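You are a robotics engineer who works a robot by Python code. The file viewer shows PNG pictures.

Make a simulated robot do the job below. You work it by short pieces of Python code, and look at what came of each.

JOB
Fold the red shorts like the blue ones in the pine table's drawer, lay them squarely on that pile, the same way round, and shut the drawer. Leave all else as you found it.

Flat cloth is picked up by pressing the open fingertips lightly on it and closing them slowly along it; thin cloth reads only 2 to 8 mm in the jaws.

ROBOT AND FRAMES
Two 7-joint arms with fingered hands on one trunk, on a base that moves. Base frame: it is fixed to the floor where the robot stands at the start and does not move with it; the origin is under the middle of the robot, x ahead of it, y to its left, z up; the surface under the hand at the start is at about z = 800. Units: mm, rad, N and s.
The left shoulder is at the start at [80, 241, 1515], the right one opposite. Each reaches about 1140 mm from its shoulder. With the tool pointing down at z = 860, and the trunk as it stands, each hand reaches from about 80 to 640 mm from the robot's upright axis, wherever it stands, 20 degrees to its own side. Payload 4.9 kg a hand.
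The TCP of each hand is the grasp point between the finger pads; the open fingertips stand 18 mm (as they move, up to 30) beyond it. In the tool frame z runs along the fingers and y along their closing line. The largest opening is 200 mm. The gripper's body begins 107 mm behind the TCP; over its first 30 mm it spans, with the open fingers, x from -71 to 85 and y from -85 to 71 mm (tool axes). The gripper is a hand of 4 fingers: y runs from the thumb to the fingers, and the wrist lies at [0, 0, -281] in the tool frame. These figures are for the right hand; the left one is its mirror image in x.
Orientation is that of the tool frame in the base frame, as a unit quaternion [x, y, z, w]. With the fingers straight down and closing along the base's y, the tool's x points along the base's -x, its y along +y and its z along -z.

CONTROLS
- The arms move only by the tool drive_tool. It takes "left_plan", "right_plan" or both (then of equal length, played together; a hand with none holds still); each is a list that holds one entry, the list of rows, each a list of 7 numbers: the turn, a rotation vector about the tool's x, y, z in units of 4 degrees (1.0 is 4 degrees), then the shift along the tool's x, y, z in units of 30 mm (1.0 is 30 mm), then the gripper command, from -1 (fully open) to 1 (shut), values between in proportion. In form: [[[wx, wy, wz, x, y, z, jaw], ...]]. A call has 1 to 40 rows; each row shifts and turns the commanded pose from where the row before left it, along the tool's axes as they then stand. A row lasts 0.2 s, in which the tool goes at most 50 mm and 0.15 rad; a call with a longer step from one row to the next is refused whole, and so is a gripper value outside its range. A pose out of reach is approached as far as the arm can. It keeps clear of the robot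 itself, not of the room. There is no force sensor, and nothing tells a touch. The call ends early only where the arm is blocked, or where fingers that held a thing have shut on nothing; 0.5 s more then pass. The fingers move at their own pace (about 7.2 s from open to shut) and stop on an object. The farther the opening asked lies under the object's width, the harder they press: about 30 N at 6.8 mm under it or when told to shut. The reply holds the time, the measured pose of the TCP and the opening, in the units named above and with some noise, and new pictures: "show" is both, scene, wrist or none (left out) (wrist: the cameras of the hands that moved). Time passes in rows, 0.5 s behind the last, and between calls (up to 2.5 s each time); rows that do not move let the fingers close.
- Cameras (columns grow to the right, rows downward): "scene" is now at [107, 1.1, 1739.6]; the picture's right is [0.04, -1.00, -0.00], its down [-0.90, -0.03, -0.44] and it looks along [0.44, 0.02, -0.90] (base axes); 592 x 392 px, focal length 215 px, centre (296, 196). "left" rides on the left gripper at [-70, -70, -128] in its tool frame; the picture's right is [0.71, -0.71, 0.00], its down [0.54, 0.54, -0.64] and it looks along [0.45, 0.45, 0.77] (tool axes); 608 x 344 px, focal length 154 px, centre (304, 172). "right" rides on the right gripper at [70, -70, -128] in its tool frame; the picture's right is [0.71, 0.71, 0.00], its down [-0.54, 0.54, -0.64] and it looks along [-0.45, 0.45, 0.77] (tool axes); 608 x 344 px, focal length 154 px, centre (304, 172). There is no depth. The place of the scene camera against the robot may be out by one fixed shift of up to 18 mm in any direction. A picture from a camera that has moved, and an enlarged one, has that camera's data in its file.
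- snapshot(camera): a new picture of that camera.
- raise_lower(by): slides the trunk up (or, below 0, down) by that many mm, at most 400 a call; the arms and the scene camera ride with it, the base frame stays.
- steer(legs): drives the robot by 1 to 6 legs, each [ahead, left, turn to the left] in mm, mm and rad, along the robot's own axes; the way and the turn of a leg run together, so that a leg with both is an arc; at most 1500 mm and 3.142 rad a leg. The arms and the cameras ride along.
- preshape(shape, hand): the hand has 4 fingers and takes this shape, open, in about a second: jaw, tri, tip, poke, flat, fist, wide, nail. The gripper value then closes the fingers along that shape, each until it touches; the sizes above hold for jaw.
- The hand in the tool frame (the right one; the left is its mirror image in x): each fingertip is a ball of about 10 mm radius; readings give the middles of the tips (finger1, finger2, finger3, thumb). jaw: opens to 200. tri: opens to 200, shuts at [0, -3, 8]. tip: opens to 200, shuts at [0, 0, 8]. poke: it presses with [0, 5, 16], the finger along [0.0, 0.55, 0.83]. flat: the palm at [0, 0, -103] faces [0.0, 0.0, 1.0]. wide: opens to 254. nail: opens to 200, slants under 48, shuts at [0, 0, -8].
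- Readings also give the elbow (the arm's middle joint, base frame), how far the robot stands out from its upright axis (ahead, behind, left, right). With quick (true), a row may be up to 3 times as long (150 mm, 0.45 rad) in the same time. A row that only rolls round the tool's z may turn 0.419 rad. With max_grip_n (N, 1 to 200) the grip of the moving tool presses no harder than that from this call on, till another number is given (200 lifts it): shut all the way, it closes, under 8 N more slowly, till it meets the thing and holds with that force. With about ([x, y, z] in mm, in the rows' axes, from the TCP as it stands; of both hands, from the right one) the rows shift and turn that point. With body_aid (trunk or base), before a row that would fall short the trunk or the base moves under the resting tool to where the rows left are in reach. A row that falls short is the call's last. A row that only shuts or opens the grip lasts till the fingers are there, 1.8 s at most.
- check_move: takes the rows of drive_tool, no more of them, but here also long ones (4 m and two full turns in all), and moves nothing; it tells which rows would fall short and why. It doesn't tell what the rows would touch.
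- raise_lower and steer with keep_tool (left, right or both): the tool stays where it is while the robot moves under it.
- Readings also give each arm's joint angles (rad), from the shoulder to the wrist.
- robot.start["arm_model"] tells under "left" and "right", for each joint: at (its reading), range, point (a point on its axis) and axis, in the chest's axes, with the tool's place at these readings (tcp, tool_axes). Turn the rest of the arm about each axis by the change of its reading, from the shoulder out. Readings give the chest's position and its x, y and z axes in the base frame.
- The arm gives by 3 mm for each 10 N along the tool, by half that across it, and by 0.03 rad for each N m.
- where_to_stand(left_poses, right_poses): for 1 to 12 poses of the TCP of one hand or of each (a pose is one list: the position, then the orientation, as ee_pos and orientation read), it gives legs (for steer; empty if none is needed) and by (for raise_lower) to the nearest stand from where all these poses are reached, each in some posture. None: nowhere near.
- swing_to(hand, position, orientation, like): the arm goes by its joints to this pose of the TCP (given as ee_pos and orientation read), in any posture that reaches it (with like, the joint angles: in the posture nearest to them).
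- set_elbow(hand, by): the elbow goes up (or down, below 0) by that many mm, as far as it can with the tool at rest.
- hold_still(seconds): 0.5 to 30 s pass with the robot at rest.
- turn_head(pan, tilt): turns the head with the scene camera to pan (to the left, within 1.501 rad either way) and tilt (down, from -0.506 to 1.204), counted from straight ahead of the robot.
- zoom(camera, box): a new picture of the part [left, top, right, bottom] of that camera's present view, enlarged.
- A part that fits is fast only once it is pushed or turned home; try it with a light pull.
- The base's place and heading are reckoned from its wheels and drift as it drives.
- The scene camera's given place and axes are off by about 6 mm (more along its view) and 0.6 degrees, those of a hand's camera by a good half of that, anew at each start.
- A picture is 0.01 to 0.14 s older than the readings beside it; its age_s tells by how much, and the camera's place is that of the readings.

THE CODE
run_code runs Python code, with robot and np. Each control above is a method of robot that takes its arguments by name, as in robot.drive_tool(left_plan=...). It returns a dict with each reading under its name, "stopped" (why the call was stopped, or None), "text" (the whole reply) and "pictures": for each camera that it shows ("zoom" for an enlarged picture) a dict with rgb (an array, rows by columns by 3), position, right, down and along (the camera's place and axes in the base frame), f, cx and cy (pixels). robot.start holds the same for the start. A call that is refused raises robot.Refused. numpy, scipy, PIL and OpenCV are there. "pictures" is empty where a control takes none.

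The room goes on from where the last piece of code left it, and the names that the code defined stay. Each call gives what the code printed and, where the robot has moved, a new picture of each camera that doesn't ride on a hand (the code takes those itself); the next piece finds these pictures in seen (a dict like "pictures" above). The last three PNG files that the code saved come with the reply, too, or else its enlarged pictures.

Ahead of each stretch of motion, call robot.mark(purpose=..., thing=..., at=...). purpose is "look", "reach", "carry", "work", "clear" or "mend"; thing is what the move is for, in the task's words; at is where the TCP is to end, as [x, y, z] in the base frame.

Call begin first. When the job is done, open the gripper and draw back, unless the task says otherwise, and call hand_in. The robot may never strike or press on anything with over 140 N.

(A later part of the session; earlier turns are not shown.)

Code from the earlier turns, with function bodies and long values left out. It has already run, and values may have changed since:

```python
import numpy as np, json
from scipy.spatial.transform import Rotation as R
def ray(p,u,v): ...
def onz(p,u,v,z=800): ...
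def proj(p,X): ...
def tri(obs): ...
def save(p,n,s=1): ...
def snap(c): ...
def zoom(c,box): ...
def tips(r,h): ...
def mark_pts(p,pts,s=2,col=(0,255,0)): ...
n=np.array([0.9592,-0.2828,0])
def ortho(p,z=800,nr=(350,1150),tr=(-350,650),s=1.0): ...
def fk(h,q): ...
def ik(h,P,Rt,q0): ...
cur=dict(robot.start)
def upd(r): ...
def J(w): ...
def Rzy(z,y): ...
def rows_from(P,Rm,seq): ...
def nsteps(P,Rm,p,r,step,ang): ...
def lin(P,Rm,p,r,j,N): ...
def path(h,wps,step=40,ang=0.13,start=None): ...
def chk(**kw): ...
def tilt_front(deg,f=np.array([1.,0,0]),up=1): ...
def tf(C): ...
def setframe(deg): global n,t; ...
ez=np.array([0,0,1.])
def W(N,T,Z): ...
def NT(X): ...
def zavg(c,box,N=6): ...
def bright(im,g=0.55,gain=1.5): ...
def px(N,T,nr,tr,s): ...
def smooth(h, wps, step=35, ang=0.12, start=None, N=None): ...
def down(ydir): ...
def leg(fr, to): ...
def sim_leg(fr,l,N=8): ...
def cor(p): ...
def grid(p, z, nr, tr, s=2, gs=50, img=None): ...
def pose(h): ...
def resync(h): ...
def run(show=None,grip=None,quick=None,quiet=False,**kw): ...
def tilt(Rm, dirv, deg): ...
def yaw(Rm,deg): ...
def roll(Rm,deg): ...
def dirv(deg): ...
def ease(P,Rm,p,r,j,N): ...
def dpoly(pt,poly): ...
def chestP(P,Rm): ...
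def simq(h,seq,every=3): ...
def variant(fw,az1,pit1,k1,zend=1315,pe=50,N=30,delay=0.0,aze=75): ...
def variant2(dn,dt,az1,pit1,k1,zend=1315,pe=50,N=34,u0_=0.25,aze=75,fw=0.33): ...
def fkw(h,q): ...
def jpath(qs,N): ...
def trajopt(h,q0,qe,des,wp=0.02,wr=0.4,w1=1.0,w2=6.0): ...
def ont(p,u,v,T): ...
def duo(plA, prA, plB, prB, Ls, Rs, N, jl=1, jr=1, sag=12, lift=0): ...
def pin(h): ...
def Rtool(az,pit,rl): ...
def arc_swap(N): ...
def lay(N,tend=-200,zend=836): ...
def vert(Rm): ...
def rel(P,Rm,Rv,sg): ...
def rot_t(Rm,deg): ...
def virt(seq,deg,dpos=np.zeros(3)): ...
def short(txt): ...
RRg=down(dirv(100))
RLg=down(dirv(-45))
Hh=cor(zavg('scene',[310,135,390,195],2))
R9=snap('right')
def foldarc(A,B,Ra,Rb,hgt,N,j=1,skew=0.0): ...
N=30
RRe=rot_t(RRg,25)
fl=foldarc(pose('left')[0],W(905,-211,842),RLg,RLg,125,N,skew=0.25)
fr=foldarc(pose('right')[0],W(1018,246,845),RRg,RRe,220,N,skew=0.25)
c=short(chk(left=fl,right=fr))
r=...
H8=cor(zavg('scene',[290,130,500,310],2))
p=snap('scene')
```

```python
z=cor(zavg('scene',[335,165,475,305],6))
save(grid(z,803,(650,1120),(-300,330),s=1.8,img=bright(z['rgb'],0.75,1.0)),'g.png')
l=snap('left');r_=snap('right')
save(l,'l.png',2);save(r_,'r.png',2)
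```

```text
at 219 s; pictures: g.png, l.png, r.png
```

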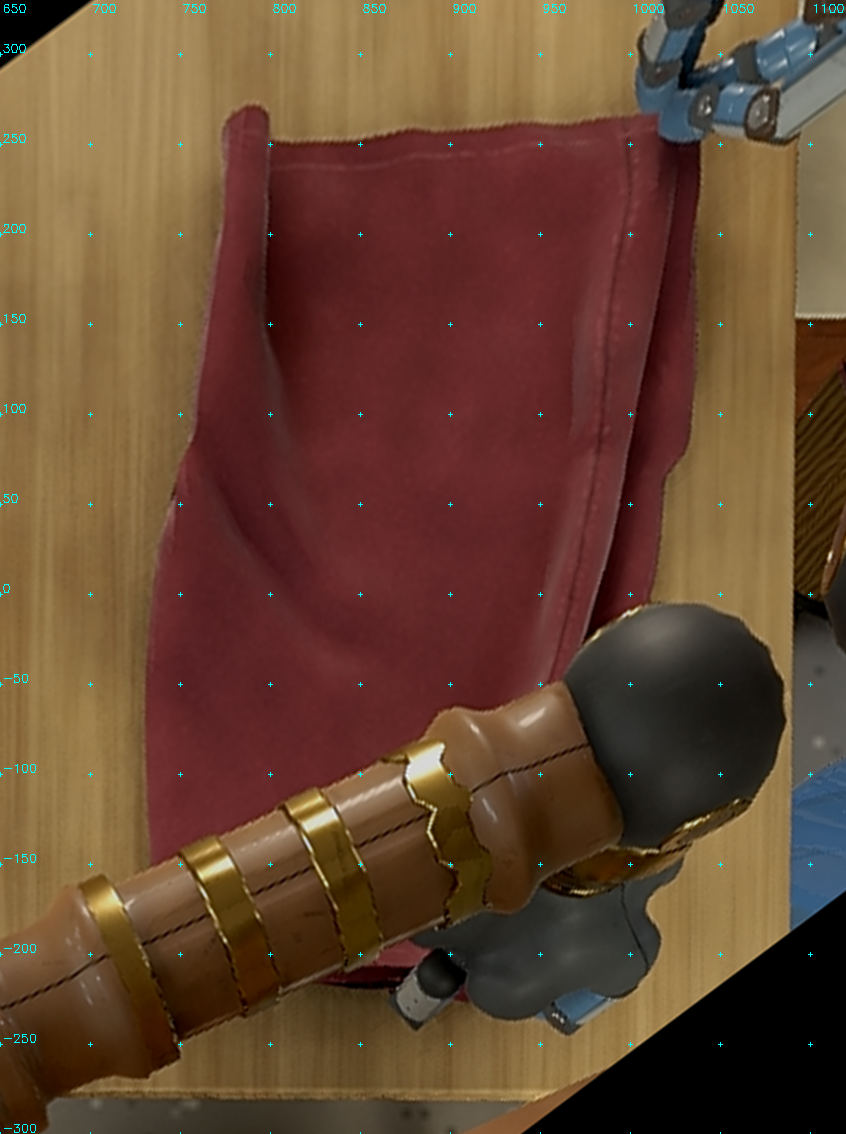

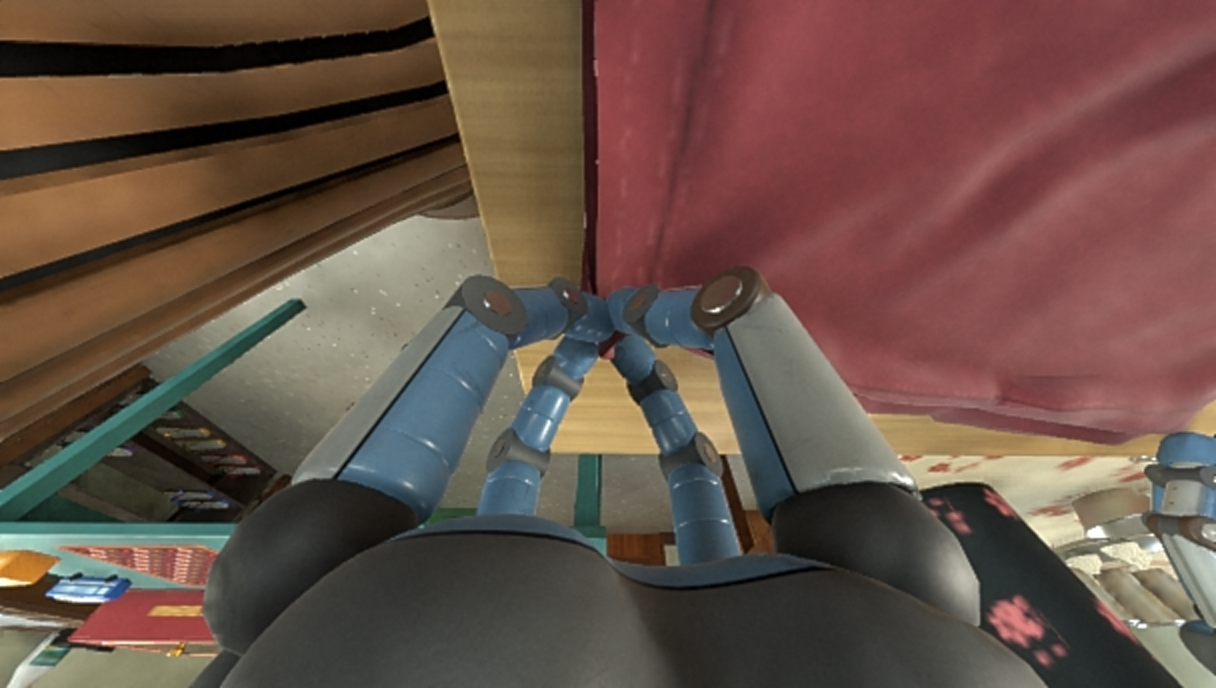

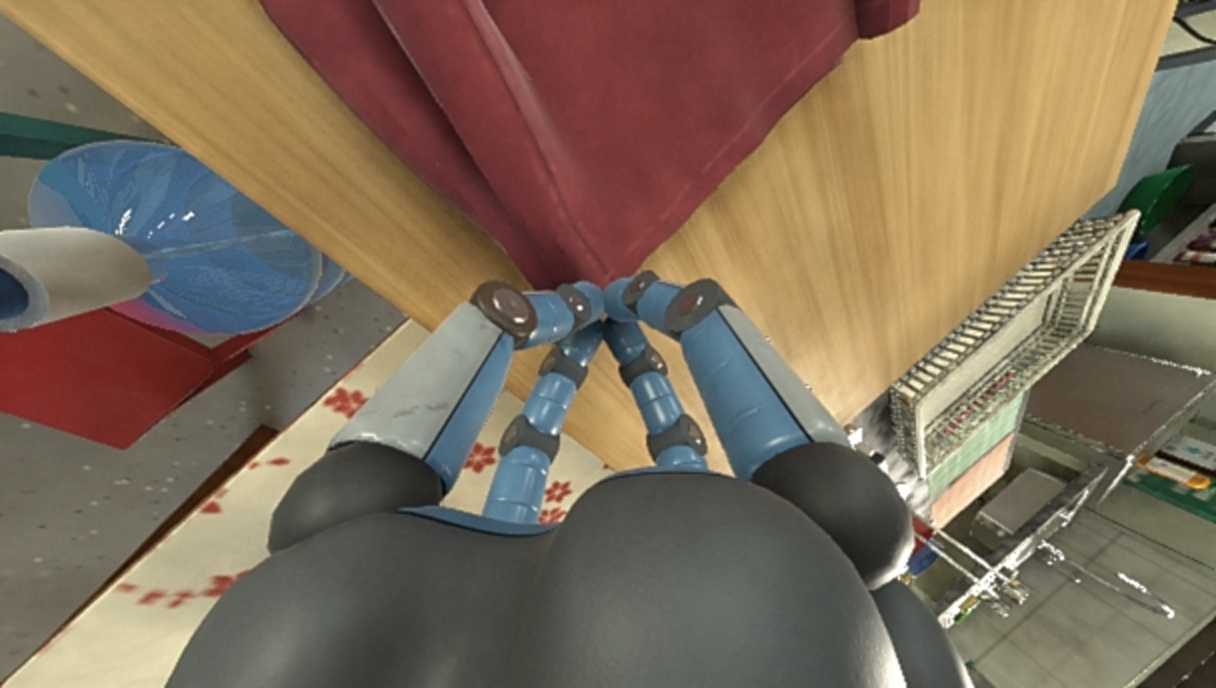

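```python
z1=zavg('scene',[370,170,430,220],8)
save(bright(z1['rgb'],0.7,1.0),'a.png',1.5)
z2=zavg('right',[370,0,490,70],6)
save(bright(z2['rgb'],0.7,1.0),'b.png',1.5)
z3=zavg('left',[440,0,608,240],6)
save(bright(z3['rgb'],0.7,1.0),'c.png',1.5)
```

```text
at 219 s; pictures: a.png, b.png, c.png
```

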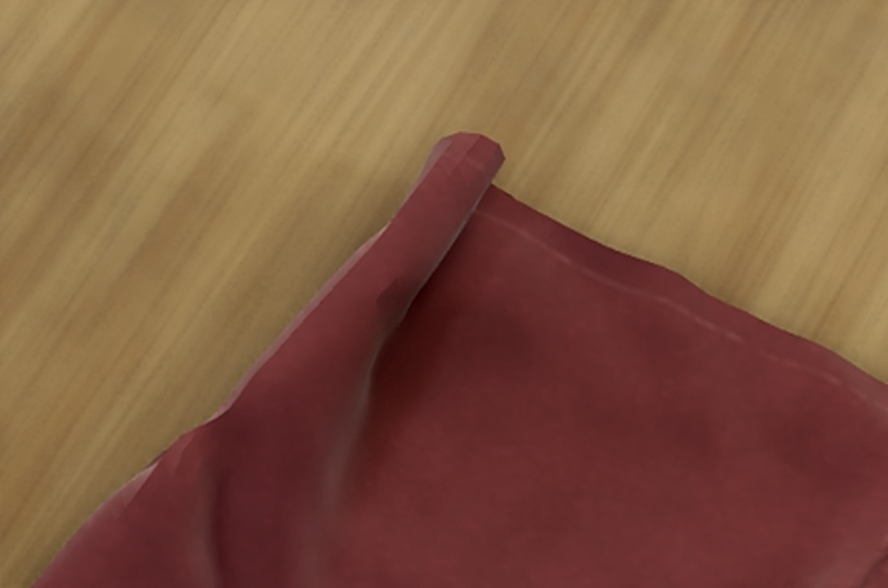

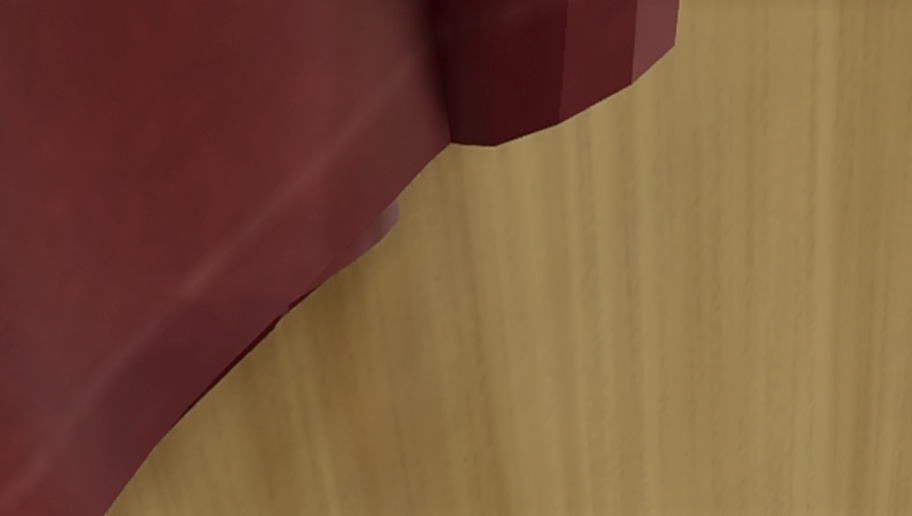

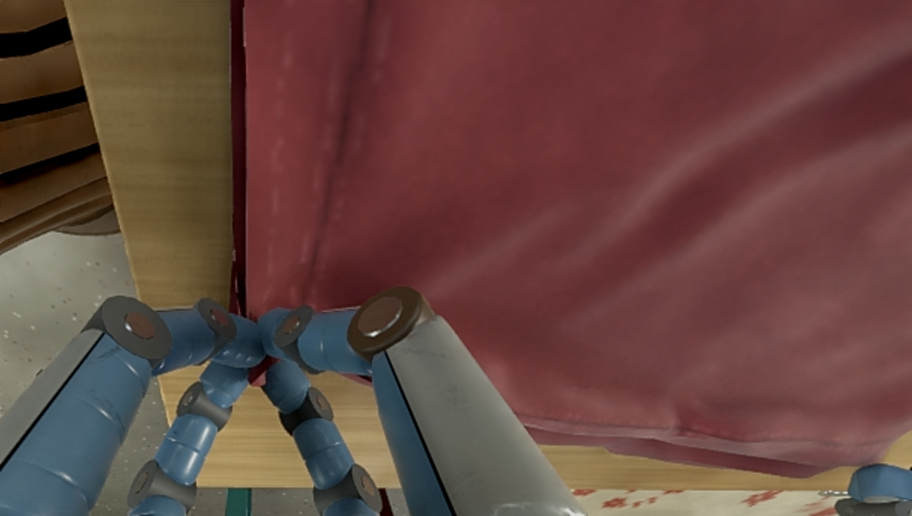

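```python
z1c=cor(z1)
for a,b in [((470,132),(677,45)),((490,140),(632,85)),((504,158),(560,125)),((492,183),(450,143))]:
    X=tri([(z1c,a[0]/1.5,a[1]/1.5),(z2,b[0]/1.5,b[1]/1.5)])
    print(X if not isinstance(X,np.ndarray) else NT(X))
print(NT(onz(z2,398/1.5,215/1.5,803)),NT(onz(z2,450/1.5,143/1.5,812)))
print(NT(np.array(z1c['position'])),NT(np.array(z2['position'])))
```

```text
(array([814.4 ,  -0.87, 836.03]), [array([-3.6,  7.2]), array([19.1, 11.3])])
(array([822.38,  -2.75, 836.13]), [array([-4.1,  8.1]), array([21.5, 12.7])])
(array([830.18,  -6.66, 832.59]), [array([-3.9,  8. ]), array([20.8, 12.2])])
(array([831.7 , -11.53, 819.94]), [array([-3.6,  8.6]), array([21.1, 12. ])])
[794.31 236.33 803.  ] [793.76 229.55 812.  ]
[ 681.88 -473.83 1736.  ] [1021.96  163.12  985.6 ]
at 219 s; pictures: none, as the robot has not moved
```

```python
PL,RL=pose('left');PR,RR=pose('right')
print(NT(PL),NT(PR))
pl=W(910,-212,833);pr=W(1027,245,836)
sl=lin(PL,RL,pl,RL,1,2);sr=lin(PR,RR,pr,RR,1,2)
robot.mark(purpose='work',thing='red shorts (lengthwise fold)',at=[float(v) for v in pr])
r=run(left=sl,right=sr,grip=20)
sl=[(pl,RL,J(40))]+lin(pl,RL,pl+ez*55,RL,J(48),3)
sr=[(pr,RR,J(40))]+lin(pr,RR,pr+ez*55+n*8,RR,J(48),3)
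robot.mark(purpose='clear',thing='red shorts',at=[float(v) for v in sr[-1][0]])
r=run(left=sl,right=sr,show='wrist')
save(r['pictures']['left'],'l.png',2);save(r['pictures']['right'],'r.png',2)
z=cor(zavg('scene',[335,165,475,305],6))
save(grid(z,803,(650,1120),(-300,330),s=1.8,img=bright(z['rgb'],0.75,1.0)),'g.png')
```

```text
[ 905. -211.  842.] [1018.  246.  845.]
EXTRA ['stopped in row 1 (right hand): the held thing left the tool; the commanded pose is now the measured one']
STOPPED stopped in row 1 (right hand): the held thing left the tool; the commanded pose is now the measured one
left NT [ 907.3  -212.94  838.9 ] err [-2.7  -0.94  5.9 ] rot err 0.003 w 22.1 q [-0.611, 0.504, -1.175, 1.435, 0.459, -1.637, -1.192]
right NT [1022.5  243.8  842.1] err [-4.5 -1.2  6.1] rot err 0.004 w 0.0 q [1.257, 0.471, -0.414, 1.152, 0.607, -1.702, -0.422]
t 219.3 rows 2
left NT [ 910.06 -212.72  887.9 ] err [ 0.06 -0.72 -0.1 ] rot err 0.002 w 48.4 q [-0.607, 0.527, -1.155, 1.532, 0.48, -1.738, -1.166]
right NT [1034.67  245.02  891.  ] err [-0.33  0.02  0.  ] rot err 0.003 w 47.7 q [1.271, 0.482, -0.393, 1.253, 0.611, -1.806, -0.387]
t 221.0 rows 4
at 221 s; pictures: scene, l.png, r.png, g.png
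```

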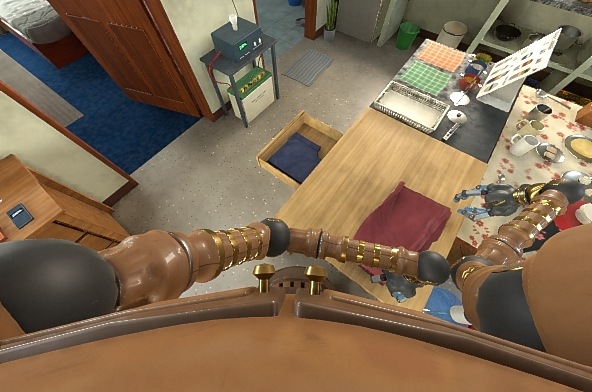

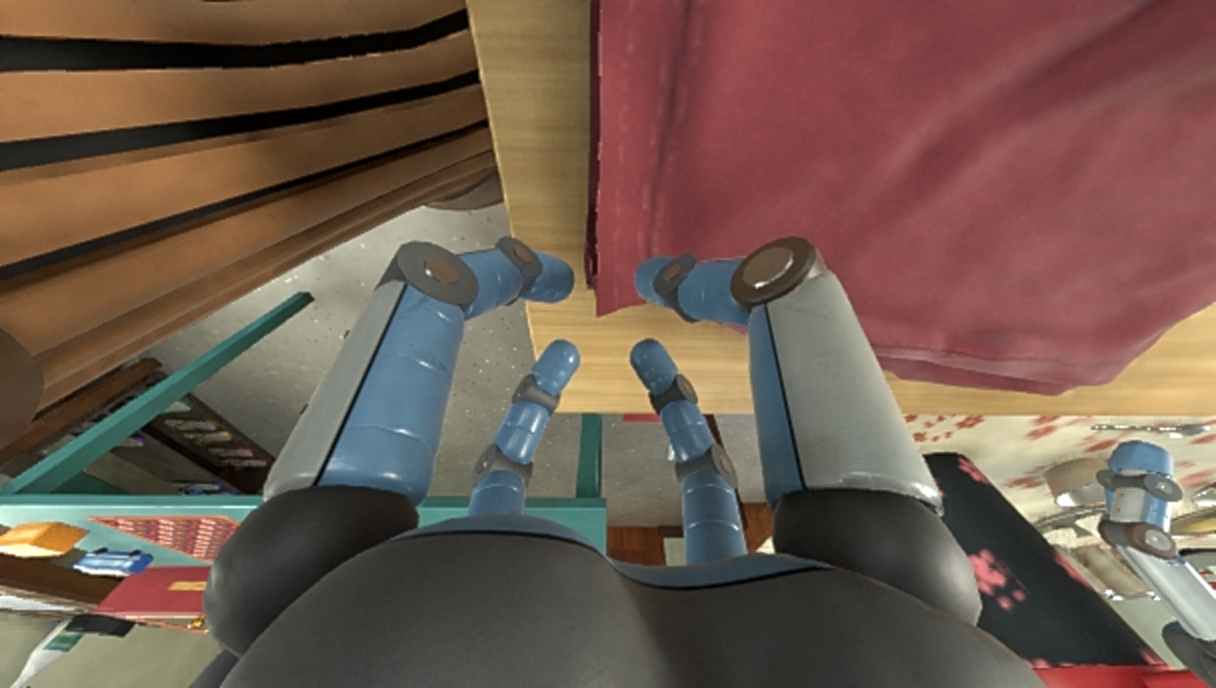

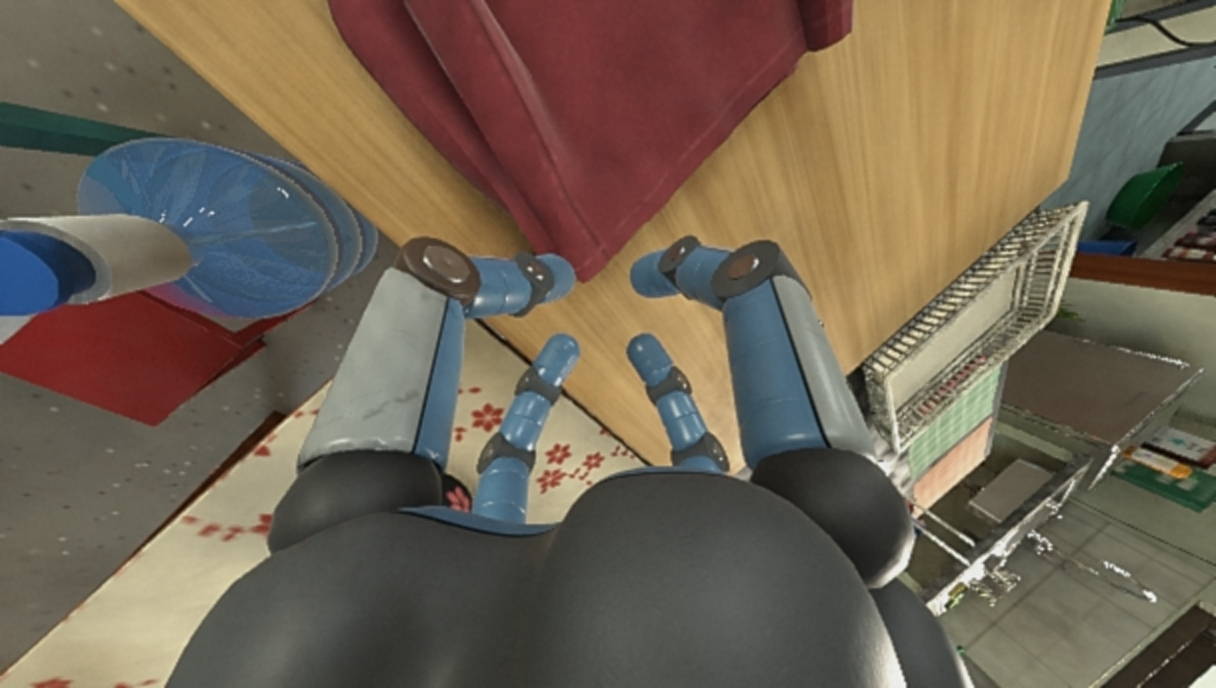

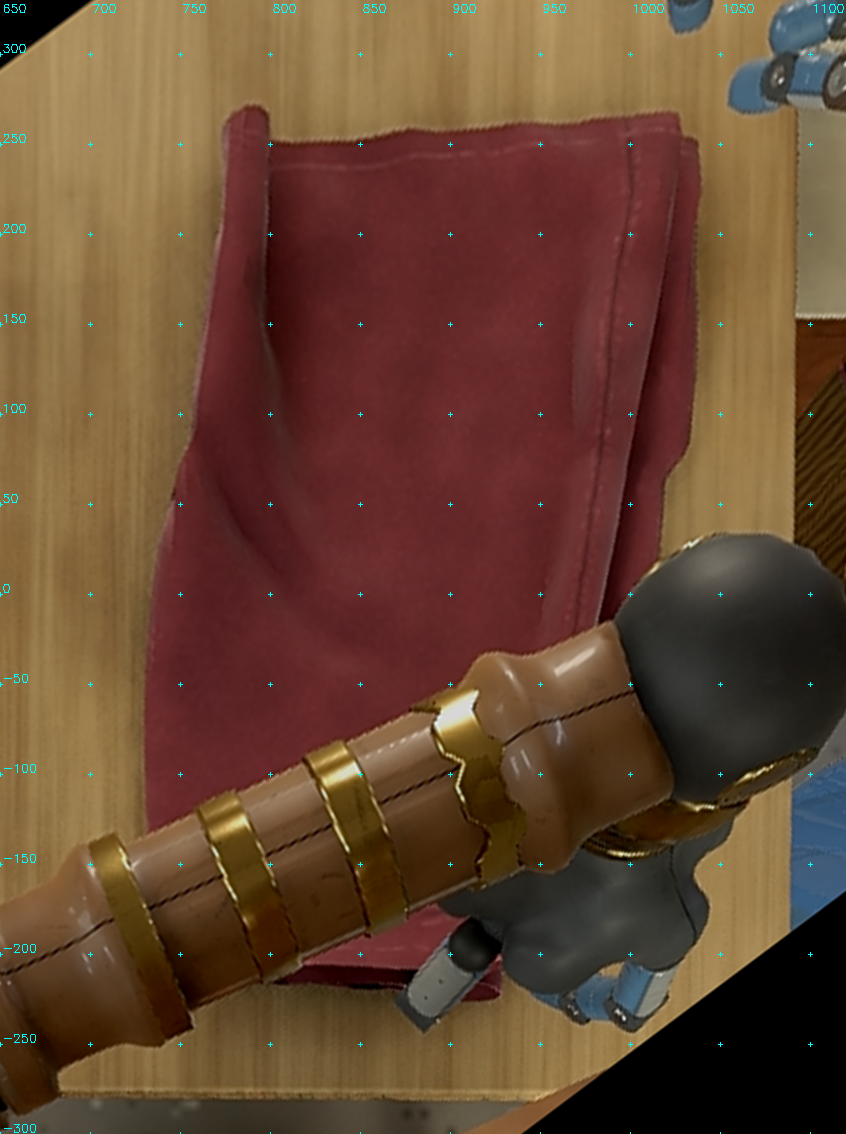

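```python
zb=cor(zavg('scene',[250,100,350,195],10))
im=bright(zb['rgb'],0.55,1.0)
save(im,'a.png',1.5)
save(grid(zb,707,(30,500),(-120,420),s=1.8,img=im),'g.png')
save(grid(zb,772,(30,500),(-120,420),s=1.8,img=im),'g2.png')
```

```text
at 221 s; pictures: a.png, g.png, g2.png
```

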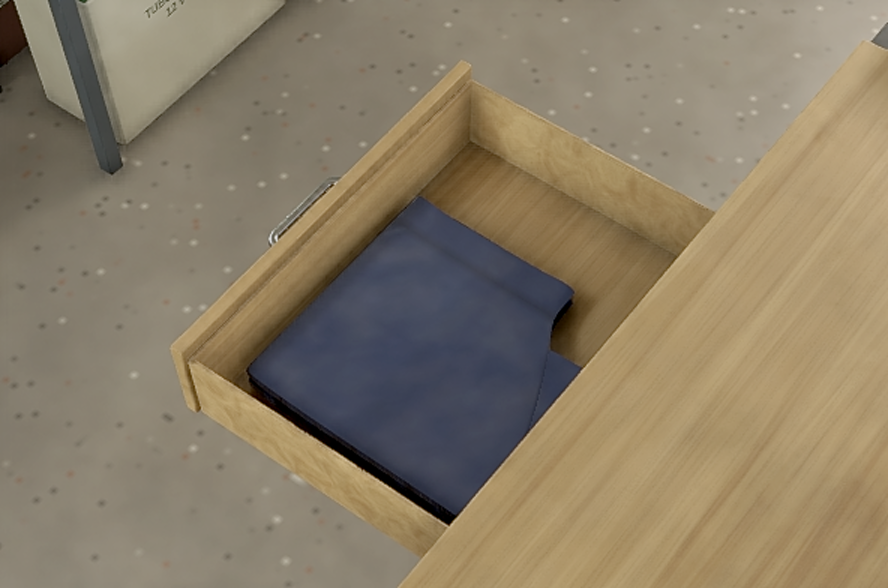

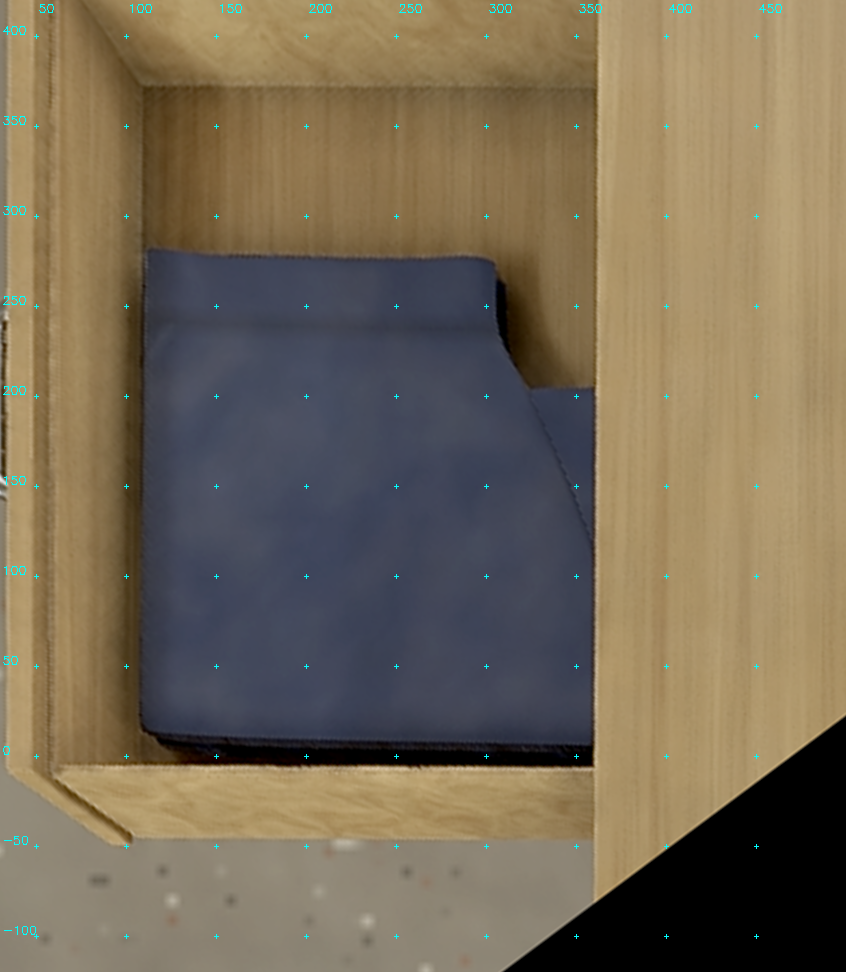

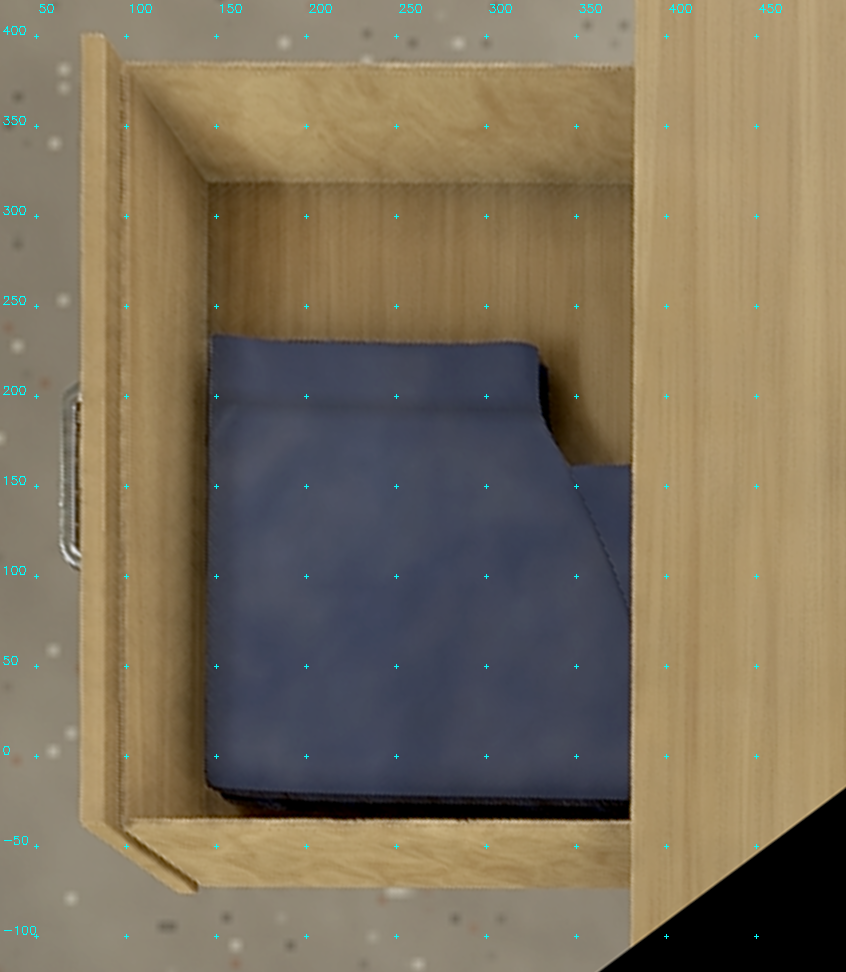

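```python
RLw=down(dirv(-45))
s1=smooth('left',[(W(620,-130,905),RLw,J(60)),(W(330,-45,875),RLw,J(60)),(W(285,-37,840),RLw,J(60),25)],step=44)
s2=lin(W(285,-37,840),RLw,W(285,-37,762),RLw,J(60),3)+lin(W(285,-37,762),RLw,W(200,-37,762),RLw,J(60),3)
print(len(s1),short(chk(left=s1+s2)))
robot.mark(purpose='reach',thing="pine table's drawer",at=[float(v) for v in W(285,-37,762)])
if short(chk(left=s1+s2))=='OK':
    r=run(left=s1,show='wrist')
    save(r['pictures']['left'],'l.png',2)
    z=cor(zavg('scene',[335,165,475,305],6))
    save(grid(z,803,(650,1120),(-300,330),s=1.8,img=bright(z['rgb'],0.75,1.0)),'g.png')
```

```text
17 OK
left NT [284.33 -37.3  839.7 ] err [-0.67 -0.3  -0.3 ] rot err 0.000 w 59.9 q [0.426, 0.623, -1.183, 1.299, 0.569, -1.56, -2.286]
t 224.9 rows 17
at 225 s; pictures: scene, l.png, g.png
```

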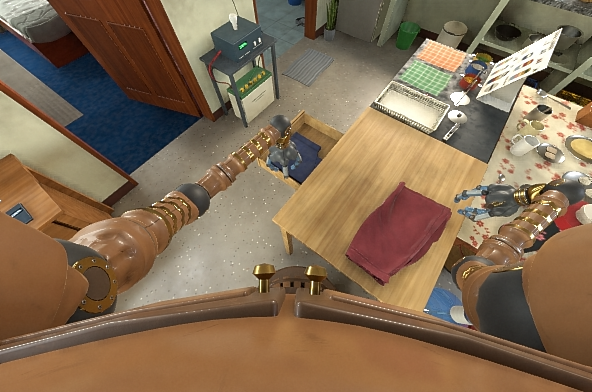

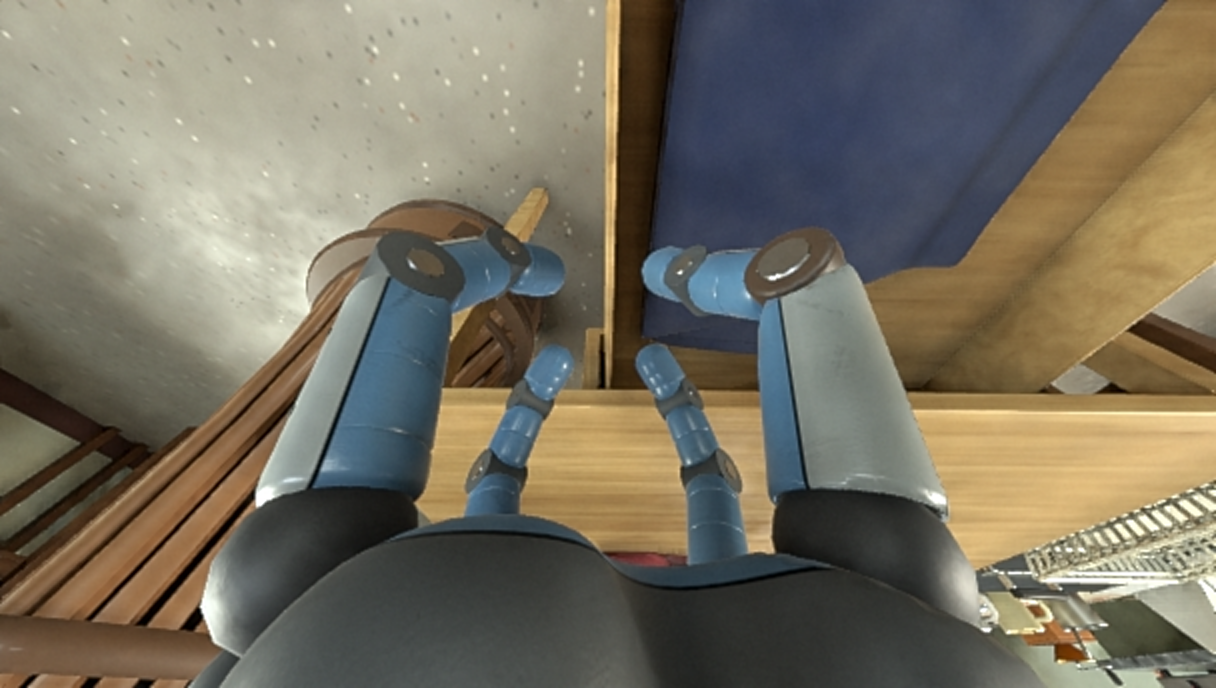

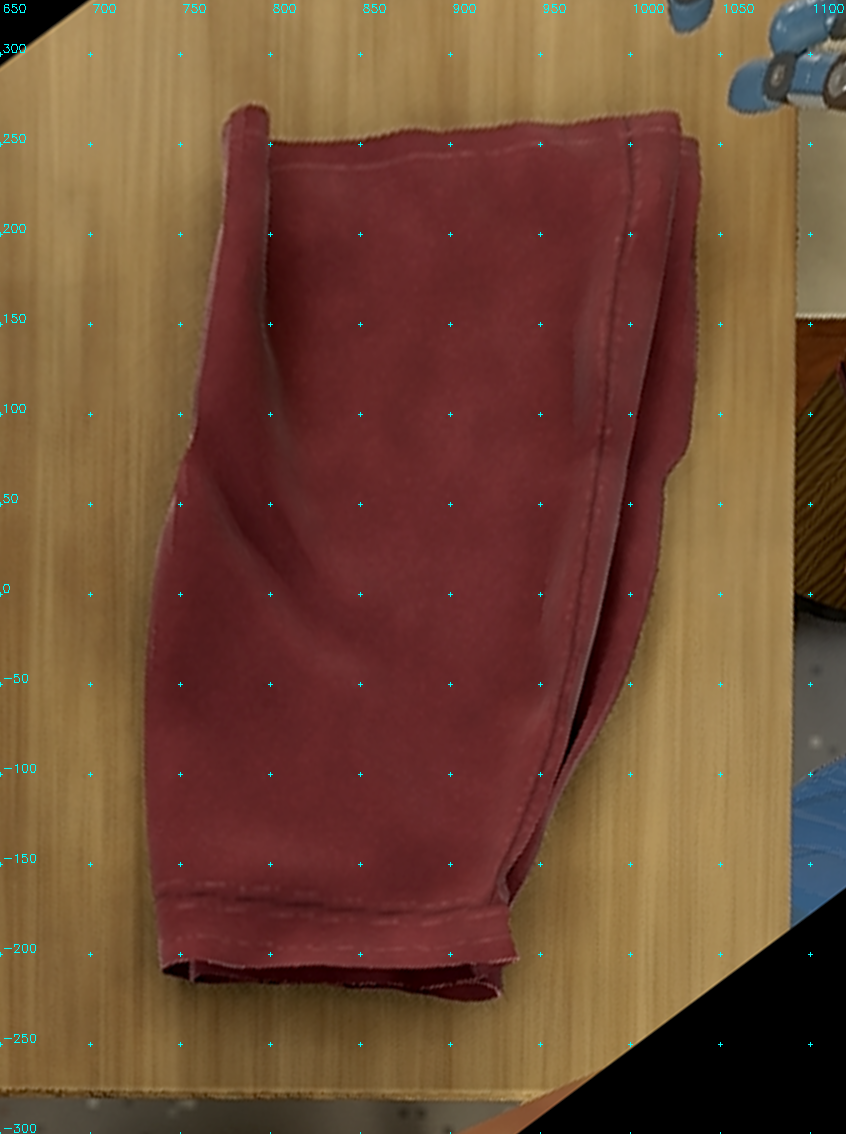

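```python
l=r['pictures']['left']
X,e=tri([(zb,573/1.5,290/1.5),(l,962/2,263/2)]);print('waist outer corner',NT(X),e)
for zz in (772,):
    print('wall',[NT(onz(l,u/2,v/2,zz)) for u,v in [(607,10),(620,10),(605,300),(613,300)]])
for zz in (707,720,730):
    print(zz,'fold',[NT(onz(l,u/2,v/2,zz)) for u,v in [(682,5),(655,200),(643,335)]],'waist',[NT(onz(l,u/2,v/2,zz)) for u,v in [(1165,3),(962,263)]],'outer',NT(onz(l,757/2,352/2,zz)))
lz=zavg('left',[300,100,608,240],4);save(bright(lz['rgb'],0.6,1),'a.png',2)
```

```text
waist outer corner [304.59 269.99 717.  ] [array([ 0.1, -1.1]), array([-1.3,  0.1])]
wall [array([160.68, -38.18, 772.  ]), array([160.68, -32.52, 772.  ]), array([308.05, -39.85, 772.  ]), array([308.05, -33.9 , 772.  ])]
707 fold [array([150.31,   4.94, 707.  ]), array([255.6 ,  -0.16, 707.  ]), array([392.78,   0.46, 707.  ])] waist [array([149.24, 282.6 , 707.  ]), array([309.15, 284.63, 707.  ])] outer [417.39 131.84 707.  ]
720 fold [array([152.09,   2.8 , 720.  ]), array([252.13,  -2.04, 720.  ]), array([382.48,  -1.45, 720.  ])] waist [array([151.07, 266.64, 720.  ]), array([303.01, 268.57, 720.  ])] outer [405.86 123.39 720.  ]
730 fold [array([153.45,   1.16, 730.  ]), array([249.46,  -3.48, 730.  ]), array([374.55,  -2.92, 730.  ])] waist [array([152.47, 254.37, 730.  ]), array([298.29, 256.21, 730.  ])] outer [396.99 116.89 730.  ]
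at 225 s; pictures: a.png
```

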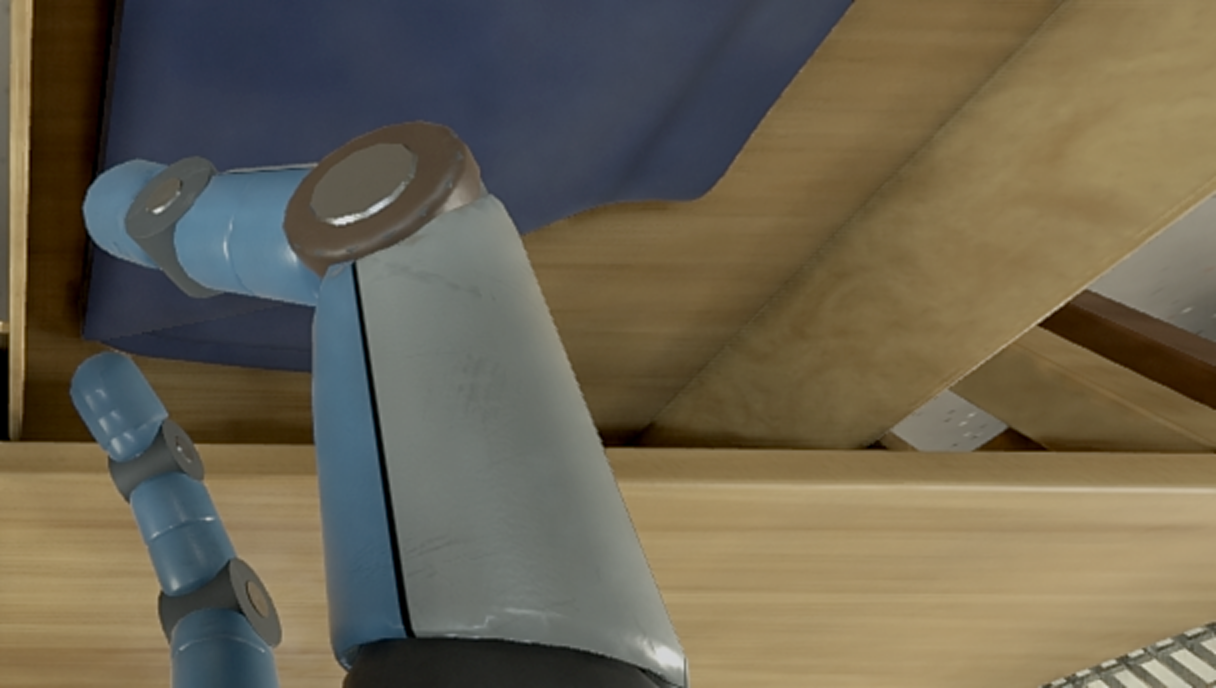

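```python
print('back corner floor',NT(onz(lz,645/2,430/2,692)),'far wall floor',NT(onz(lz,1060/2,3/2,692)))
print('far wall top',NT(onz(lz,880/2,440/2,772)),NT(onz(lz,1210/2,195/2,772)))
print('table edge', NT(onz(lz,500/2,478/2,800)),'lower', [NT(onz(lz,500/2,446/2,zz)) for zz in (770,775,780)])
lz2=zavg('left',[400,160,540,215],6);save(bright(lz2['rgb'],0.5,1),'a.png',2)
lz3=zavg('left',[285,150,345,205],6);save(bright(lz3['rgb'],0.5,1),'b.png',2)
```

```text
back corner floor [486.41 383.29 692.  ] far wall floor [235.02 381.79 692.  ]
far wall top [406.42 379.57 772.  ] [279.51 377.79 772.  ]
table edge [399.81 175.4  800.  ] lower [array([413.04, 200.61, 770.  ]), array([407.31, 194.59, 775.  ]), array([401.58, 188.57, 780.  ])]
at 225 s; pictures: a.png, b.png
```

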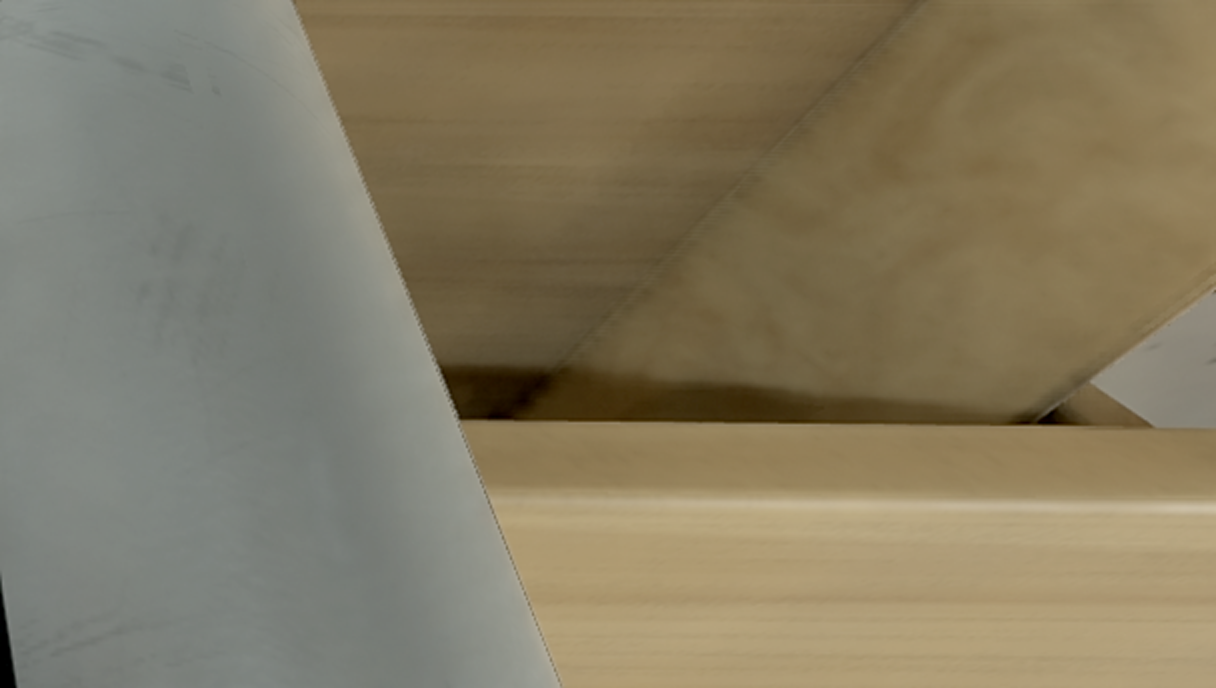

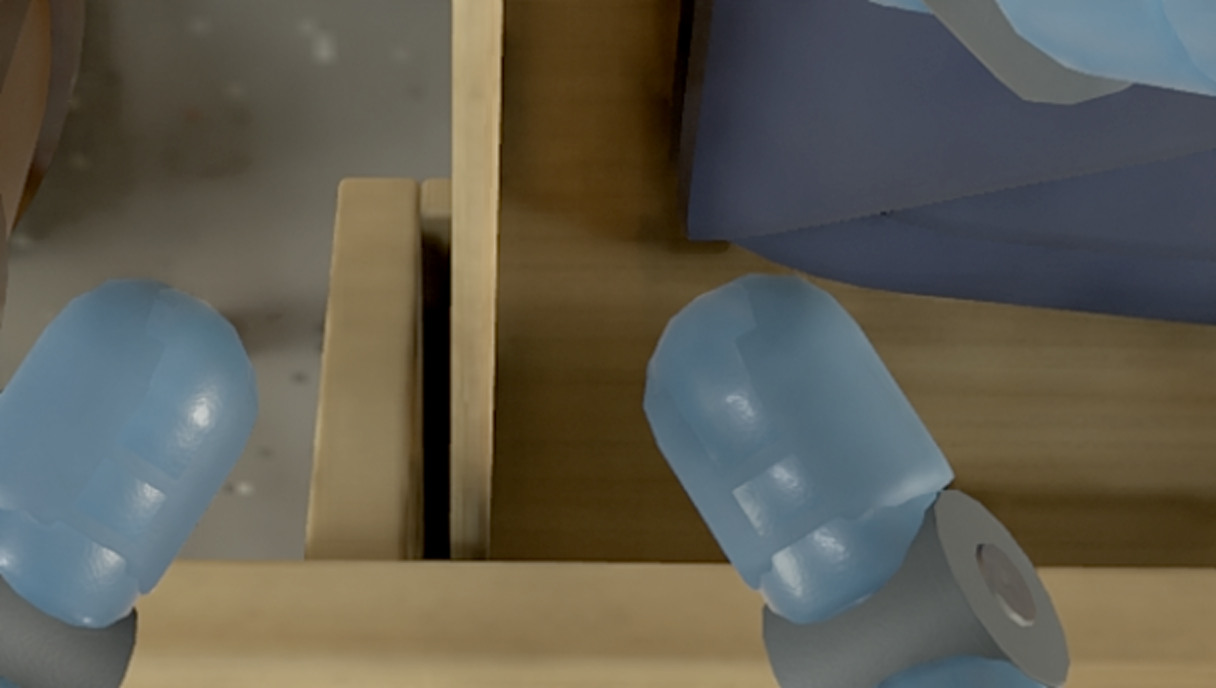

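```python
A=W(285,-36.5,763)
P,_=pose('left')
s=lin(P,RLw,A,RLw,J(48),3)+[(A,RLw,1)]
robot.mark(purpose='reach',thing="pine table's drawer",at=[float(v) for v in A])
r=run(left=s,grip=20)
print(r['left_gripper_width'])
B=W(210,-36.5,763)
s=[(A+(B-A)*u,RLw,1) for u in (0.08,0.22,0.38,0.54,0.70,0.85,0.95,1)]
robot.mark(purpose='work',thing="pine table's drawer",at=[float(v) for v in B])
if not r['stopped']:
    r=run(left=s,show='wrist')
    save(r['pictures']['left'],'l.png',2)
    zb2=cor(zavg('scene',[240,95,350,195],6))
    save(grid(zb2,772,(-50,450),(-120,420),s=1.6,img=bright(zb2['rgb'],0.6,1)),'g.png')
```

```text
left NT [284.68 -36.04 761.5 ] err [-0.32  0.46 -1.5 ] rot err 0.002 w 13.1 q [0.342, 0.611, -1.171, 1.08, 0.567, -1.375, -2.33]
t 228.1 rows 4
13.1
left NT [220.58 -33.99 761.7 ] err [10.58  2.51 -1.3 ] rot err 0.018 w 12.8 q [0.349, 0.674, -1.131, 0.949, 0.634, -1.325, -2.466]
t 230.1 rows 8
at 230 s; pictures: scene, l.png, g.png
```

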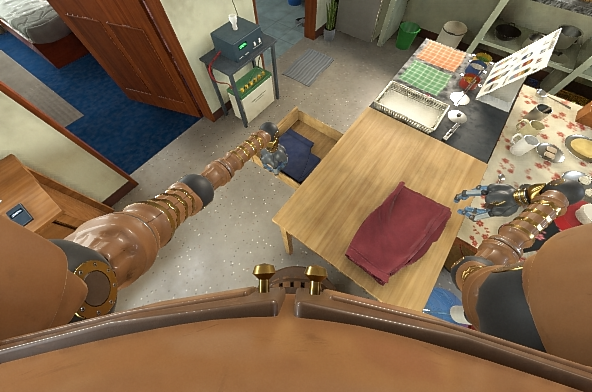

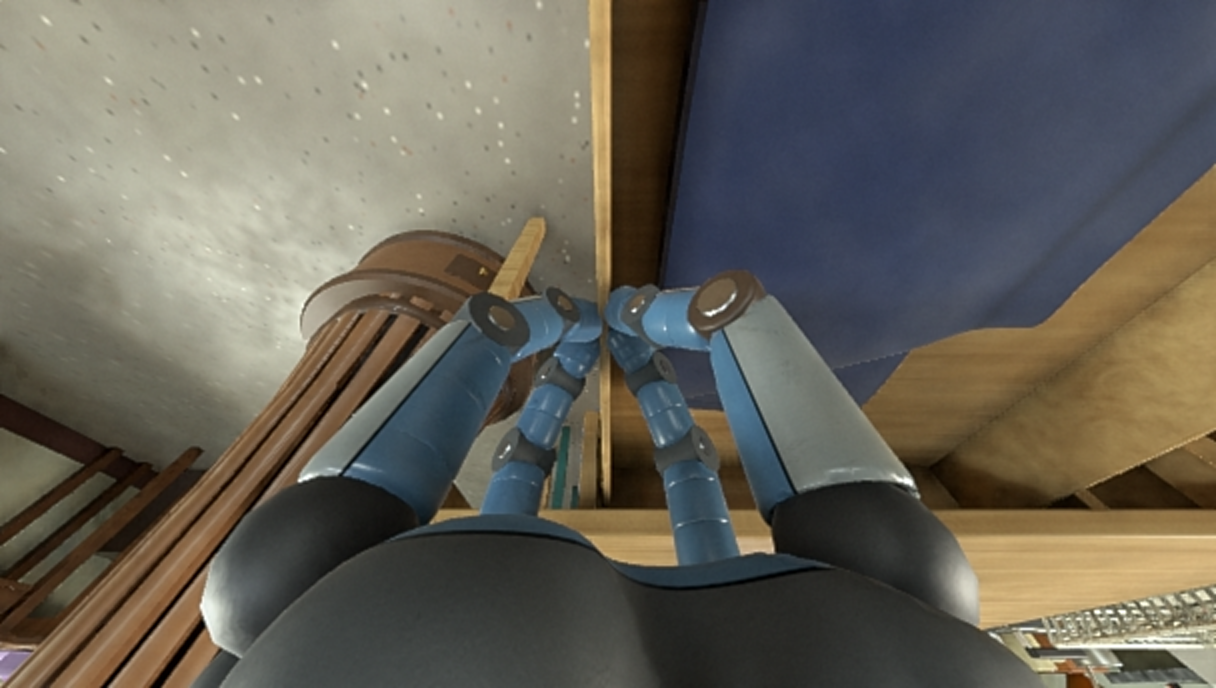

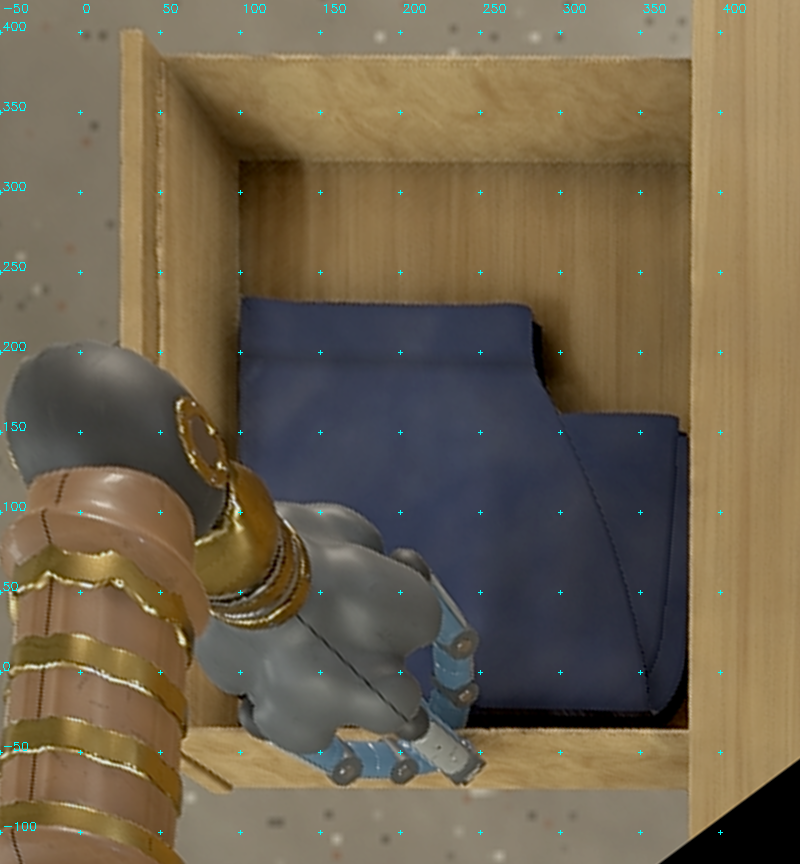

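```python
A=W(224,-36,763)
s=[(A,RLw,J(48)),(A,RLw,J(48))]
s2=smooth('left',[(W(226,-36,820),RLw,J(48),30),(W(270,-60,910),RLw,J(48),35)],start=(A,RLw))
robot.mark(purpose='clear',thing="pine table's drawer",at=[float(v) for v in s2[-1][0]])
r=run(left=s+s2,grip=20)
zb2=cor(zavg('scene',[240,95,350,195],6))
save(grid(zb2,717,(-50,450),(-120,420),s=1.6,img=bright(zb2['rgb'],0.6,1)),'g.png')
zw=cor(zavg('scene',[340,240,410,295],8))
save(bright(zw['rgb'],0.6,1),'a.png',1.5)
print(cur['robot x, y, heading'],NT(np.array([*cur['robot x, y, heading'][:2],0])))
```

```text
left NT [269.71 -60.28 910.1 ] err [-0.29 -0.28  0.1 ] rot err 0.007 w 47.3 q [0.536, 0.623, -1.194, 1.504, 0.578, -1.724, -2.276]
t 232.0 rows 7
[541.5, -746.2, 1.879] [ 736.01 -555.28    0.  ]
at 232 s; pictures: scene, g.png, a.png
```

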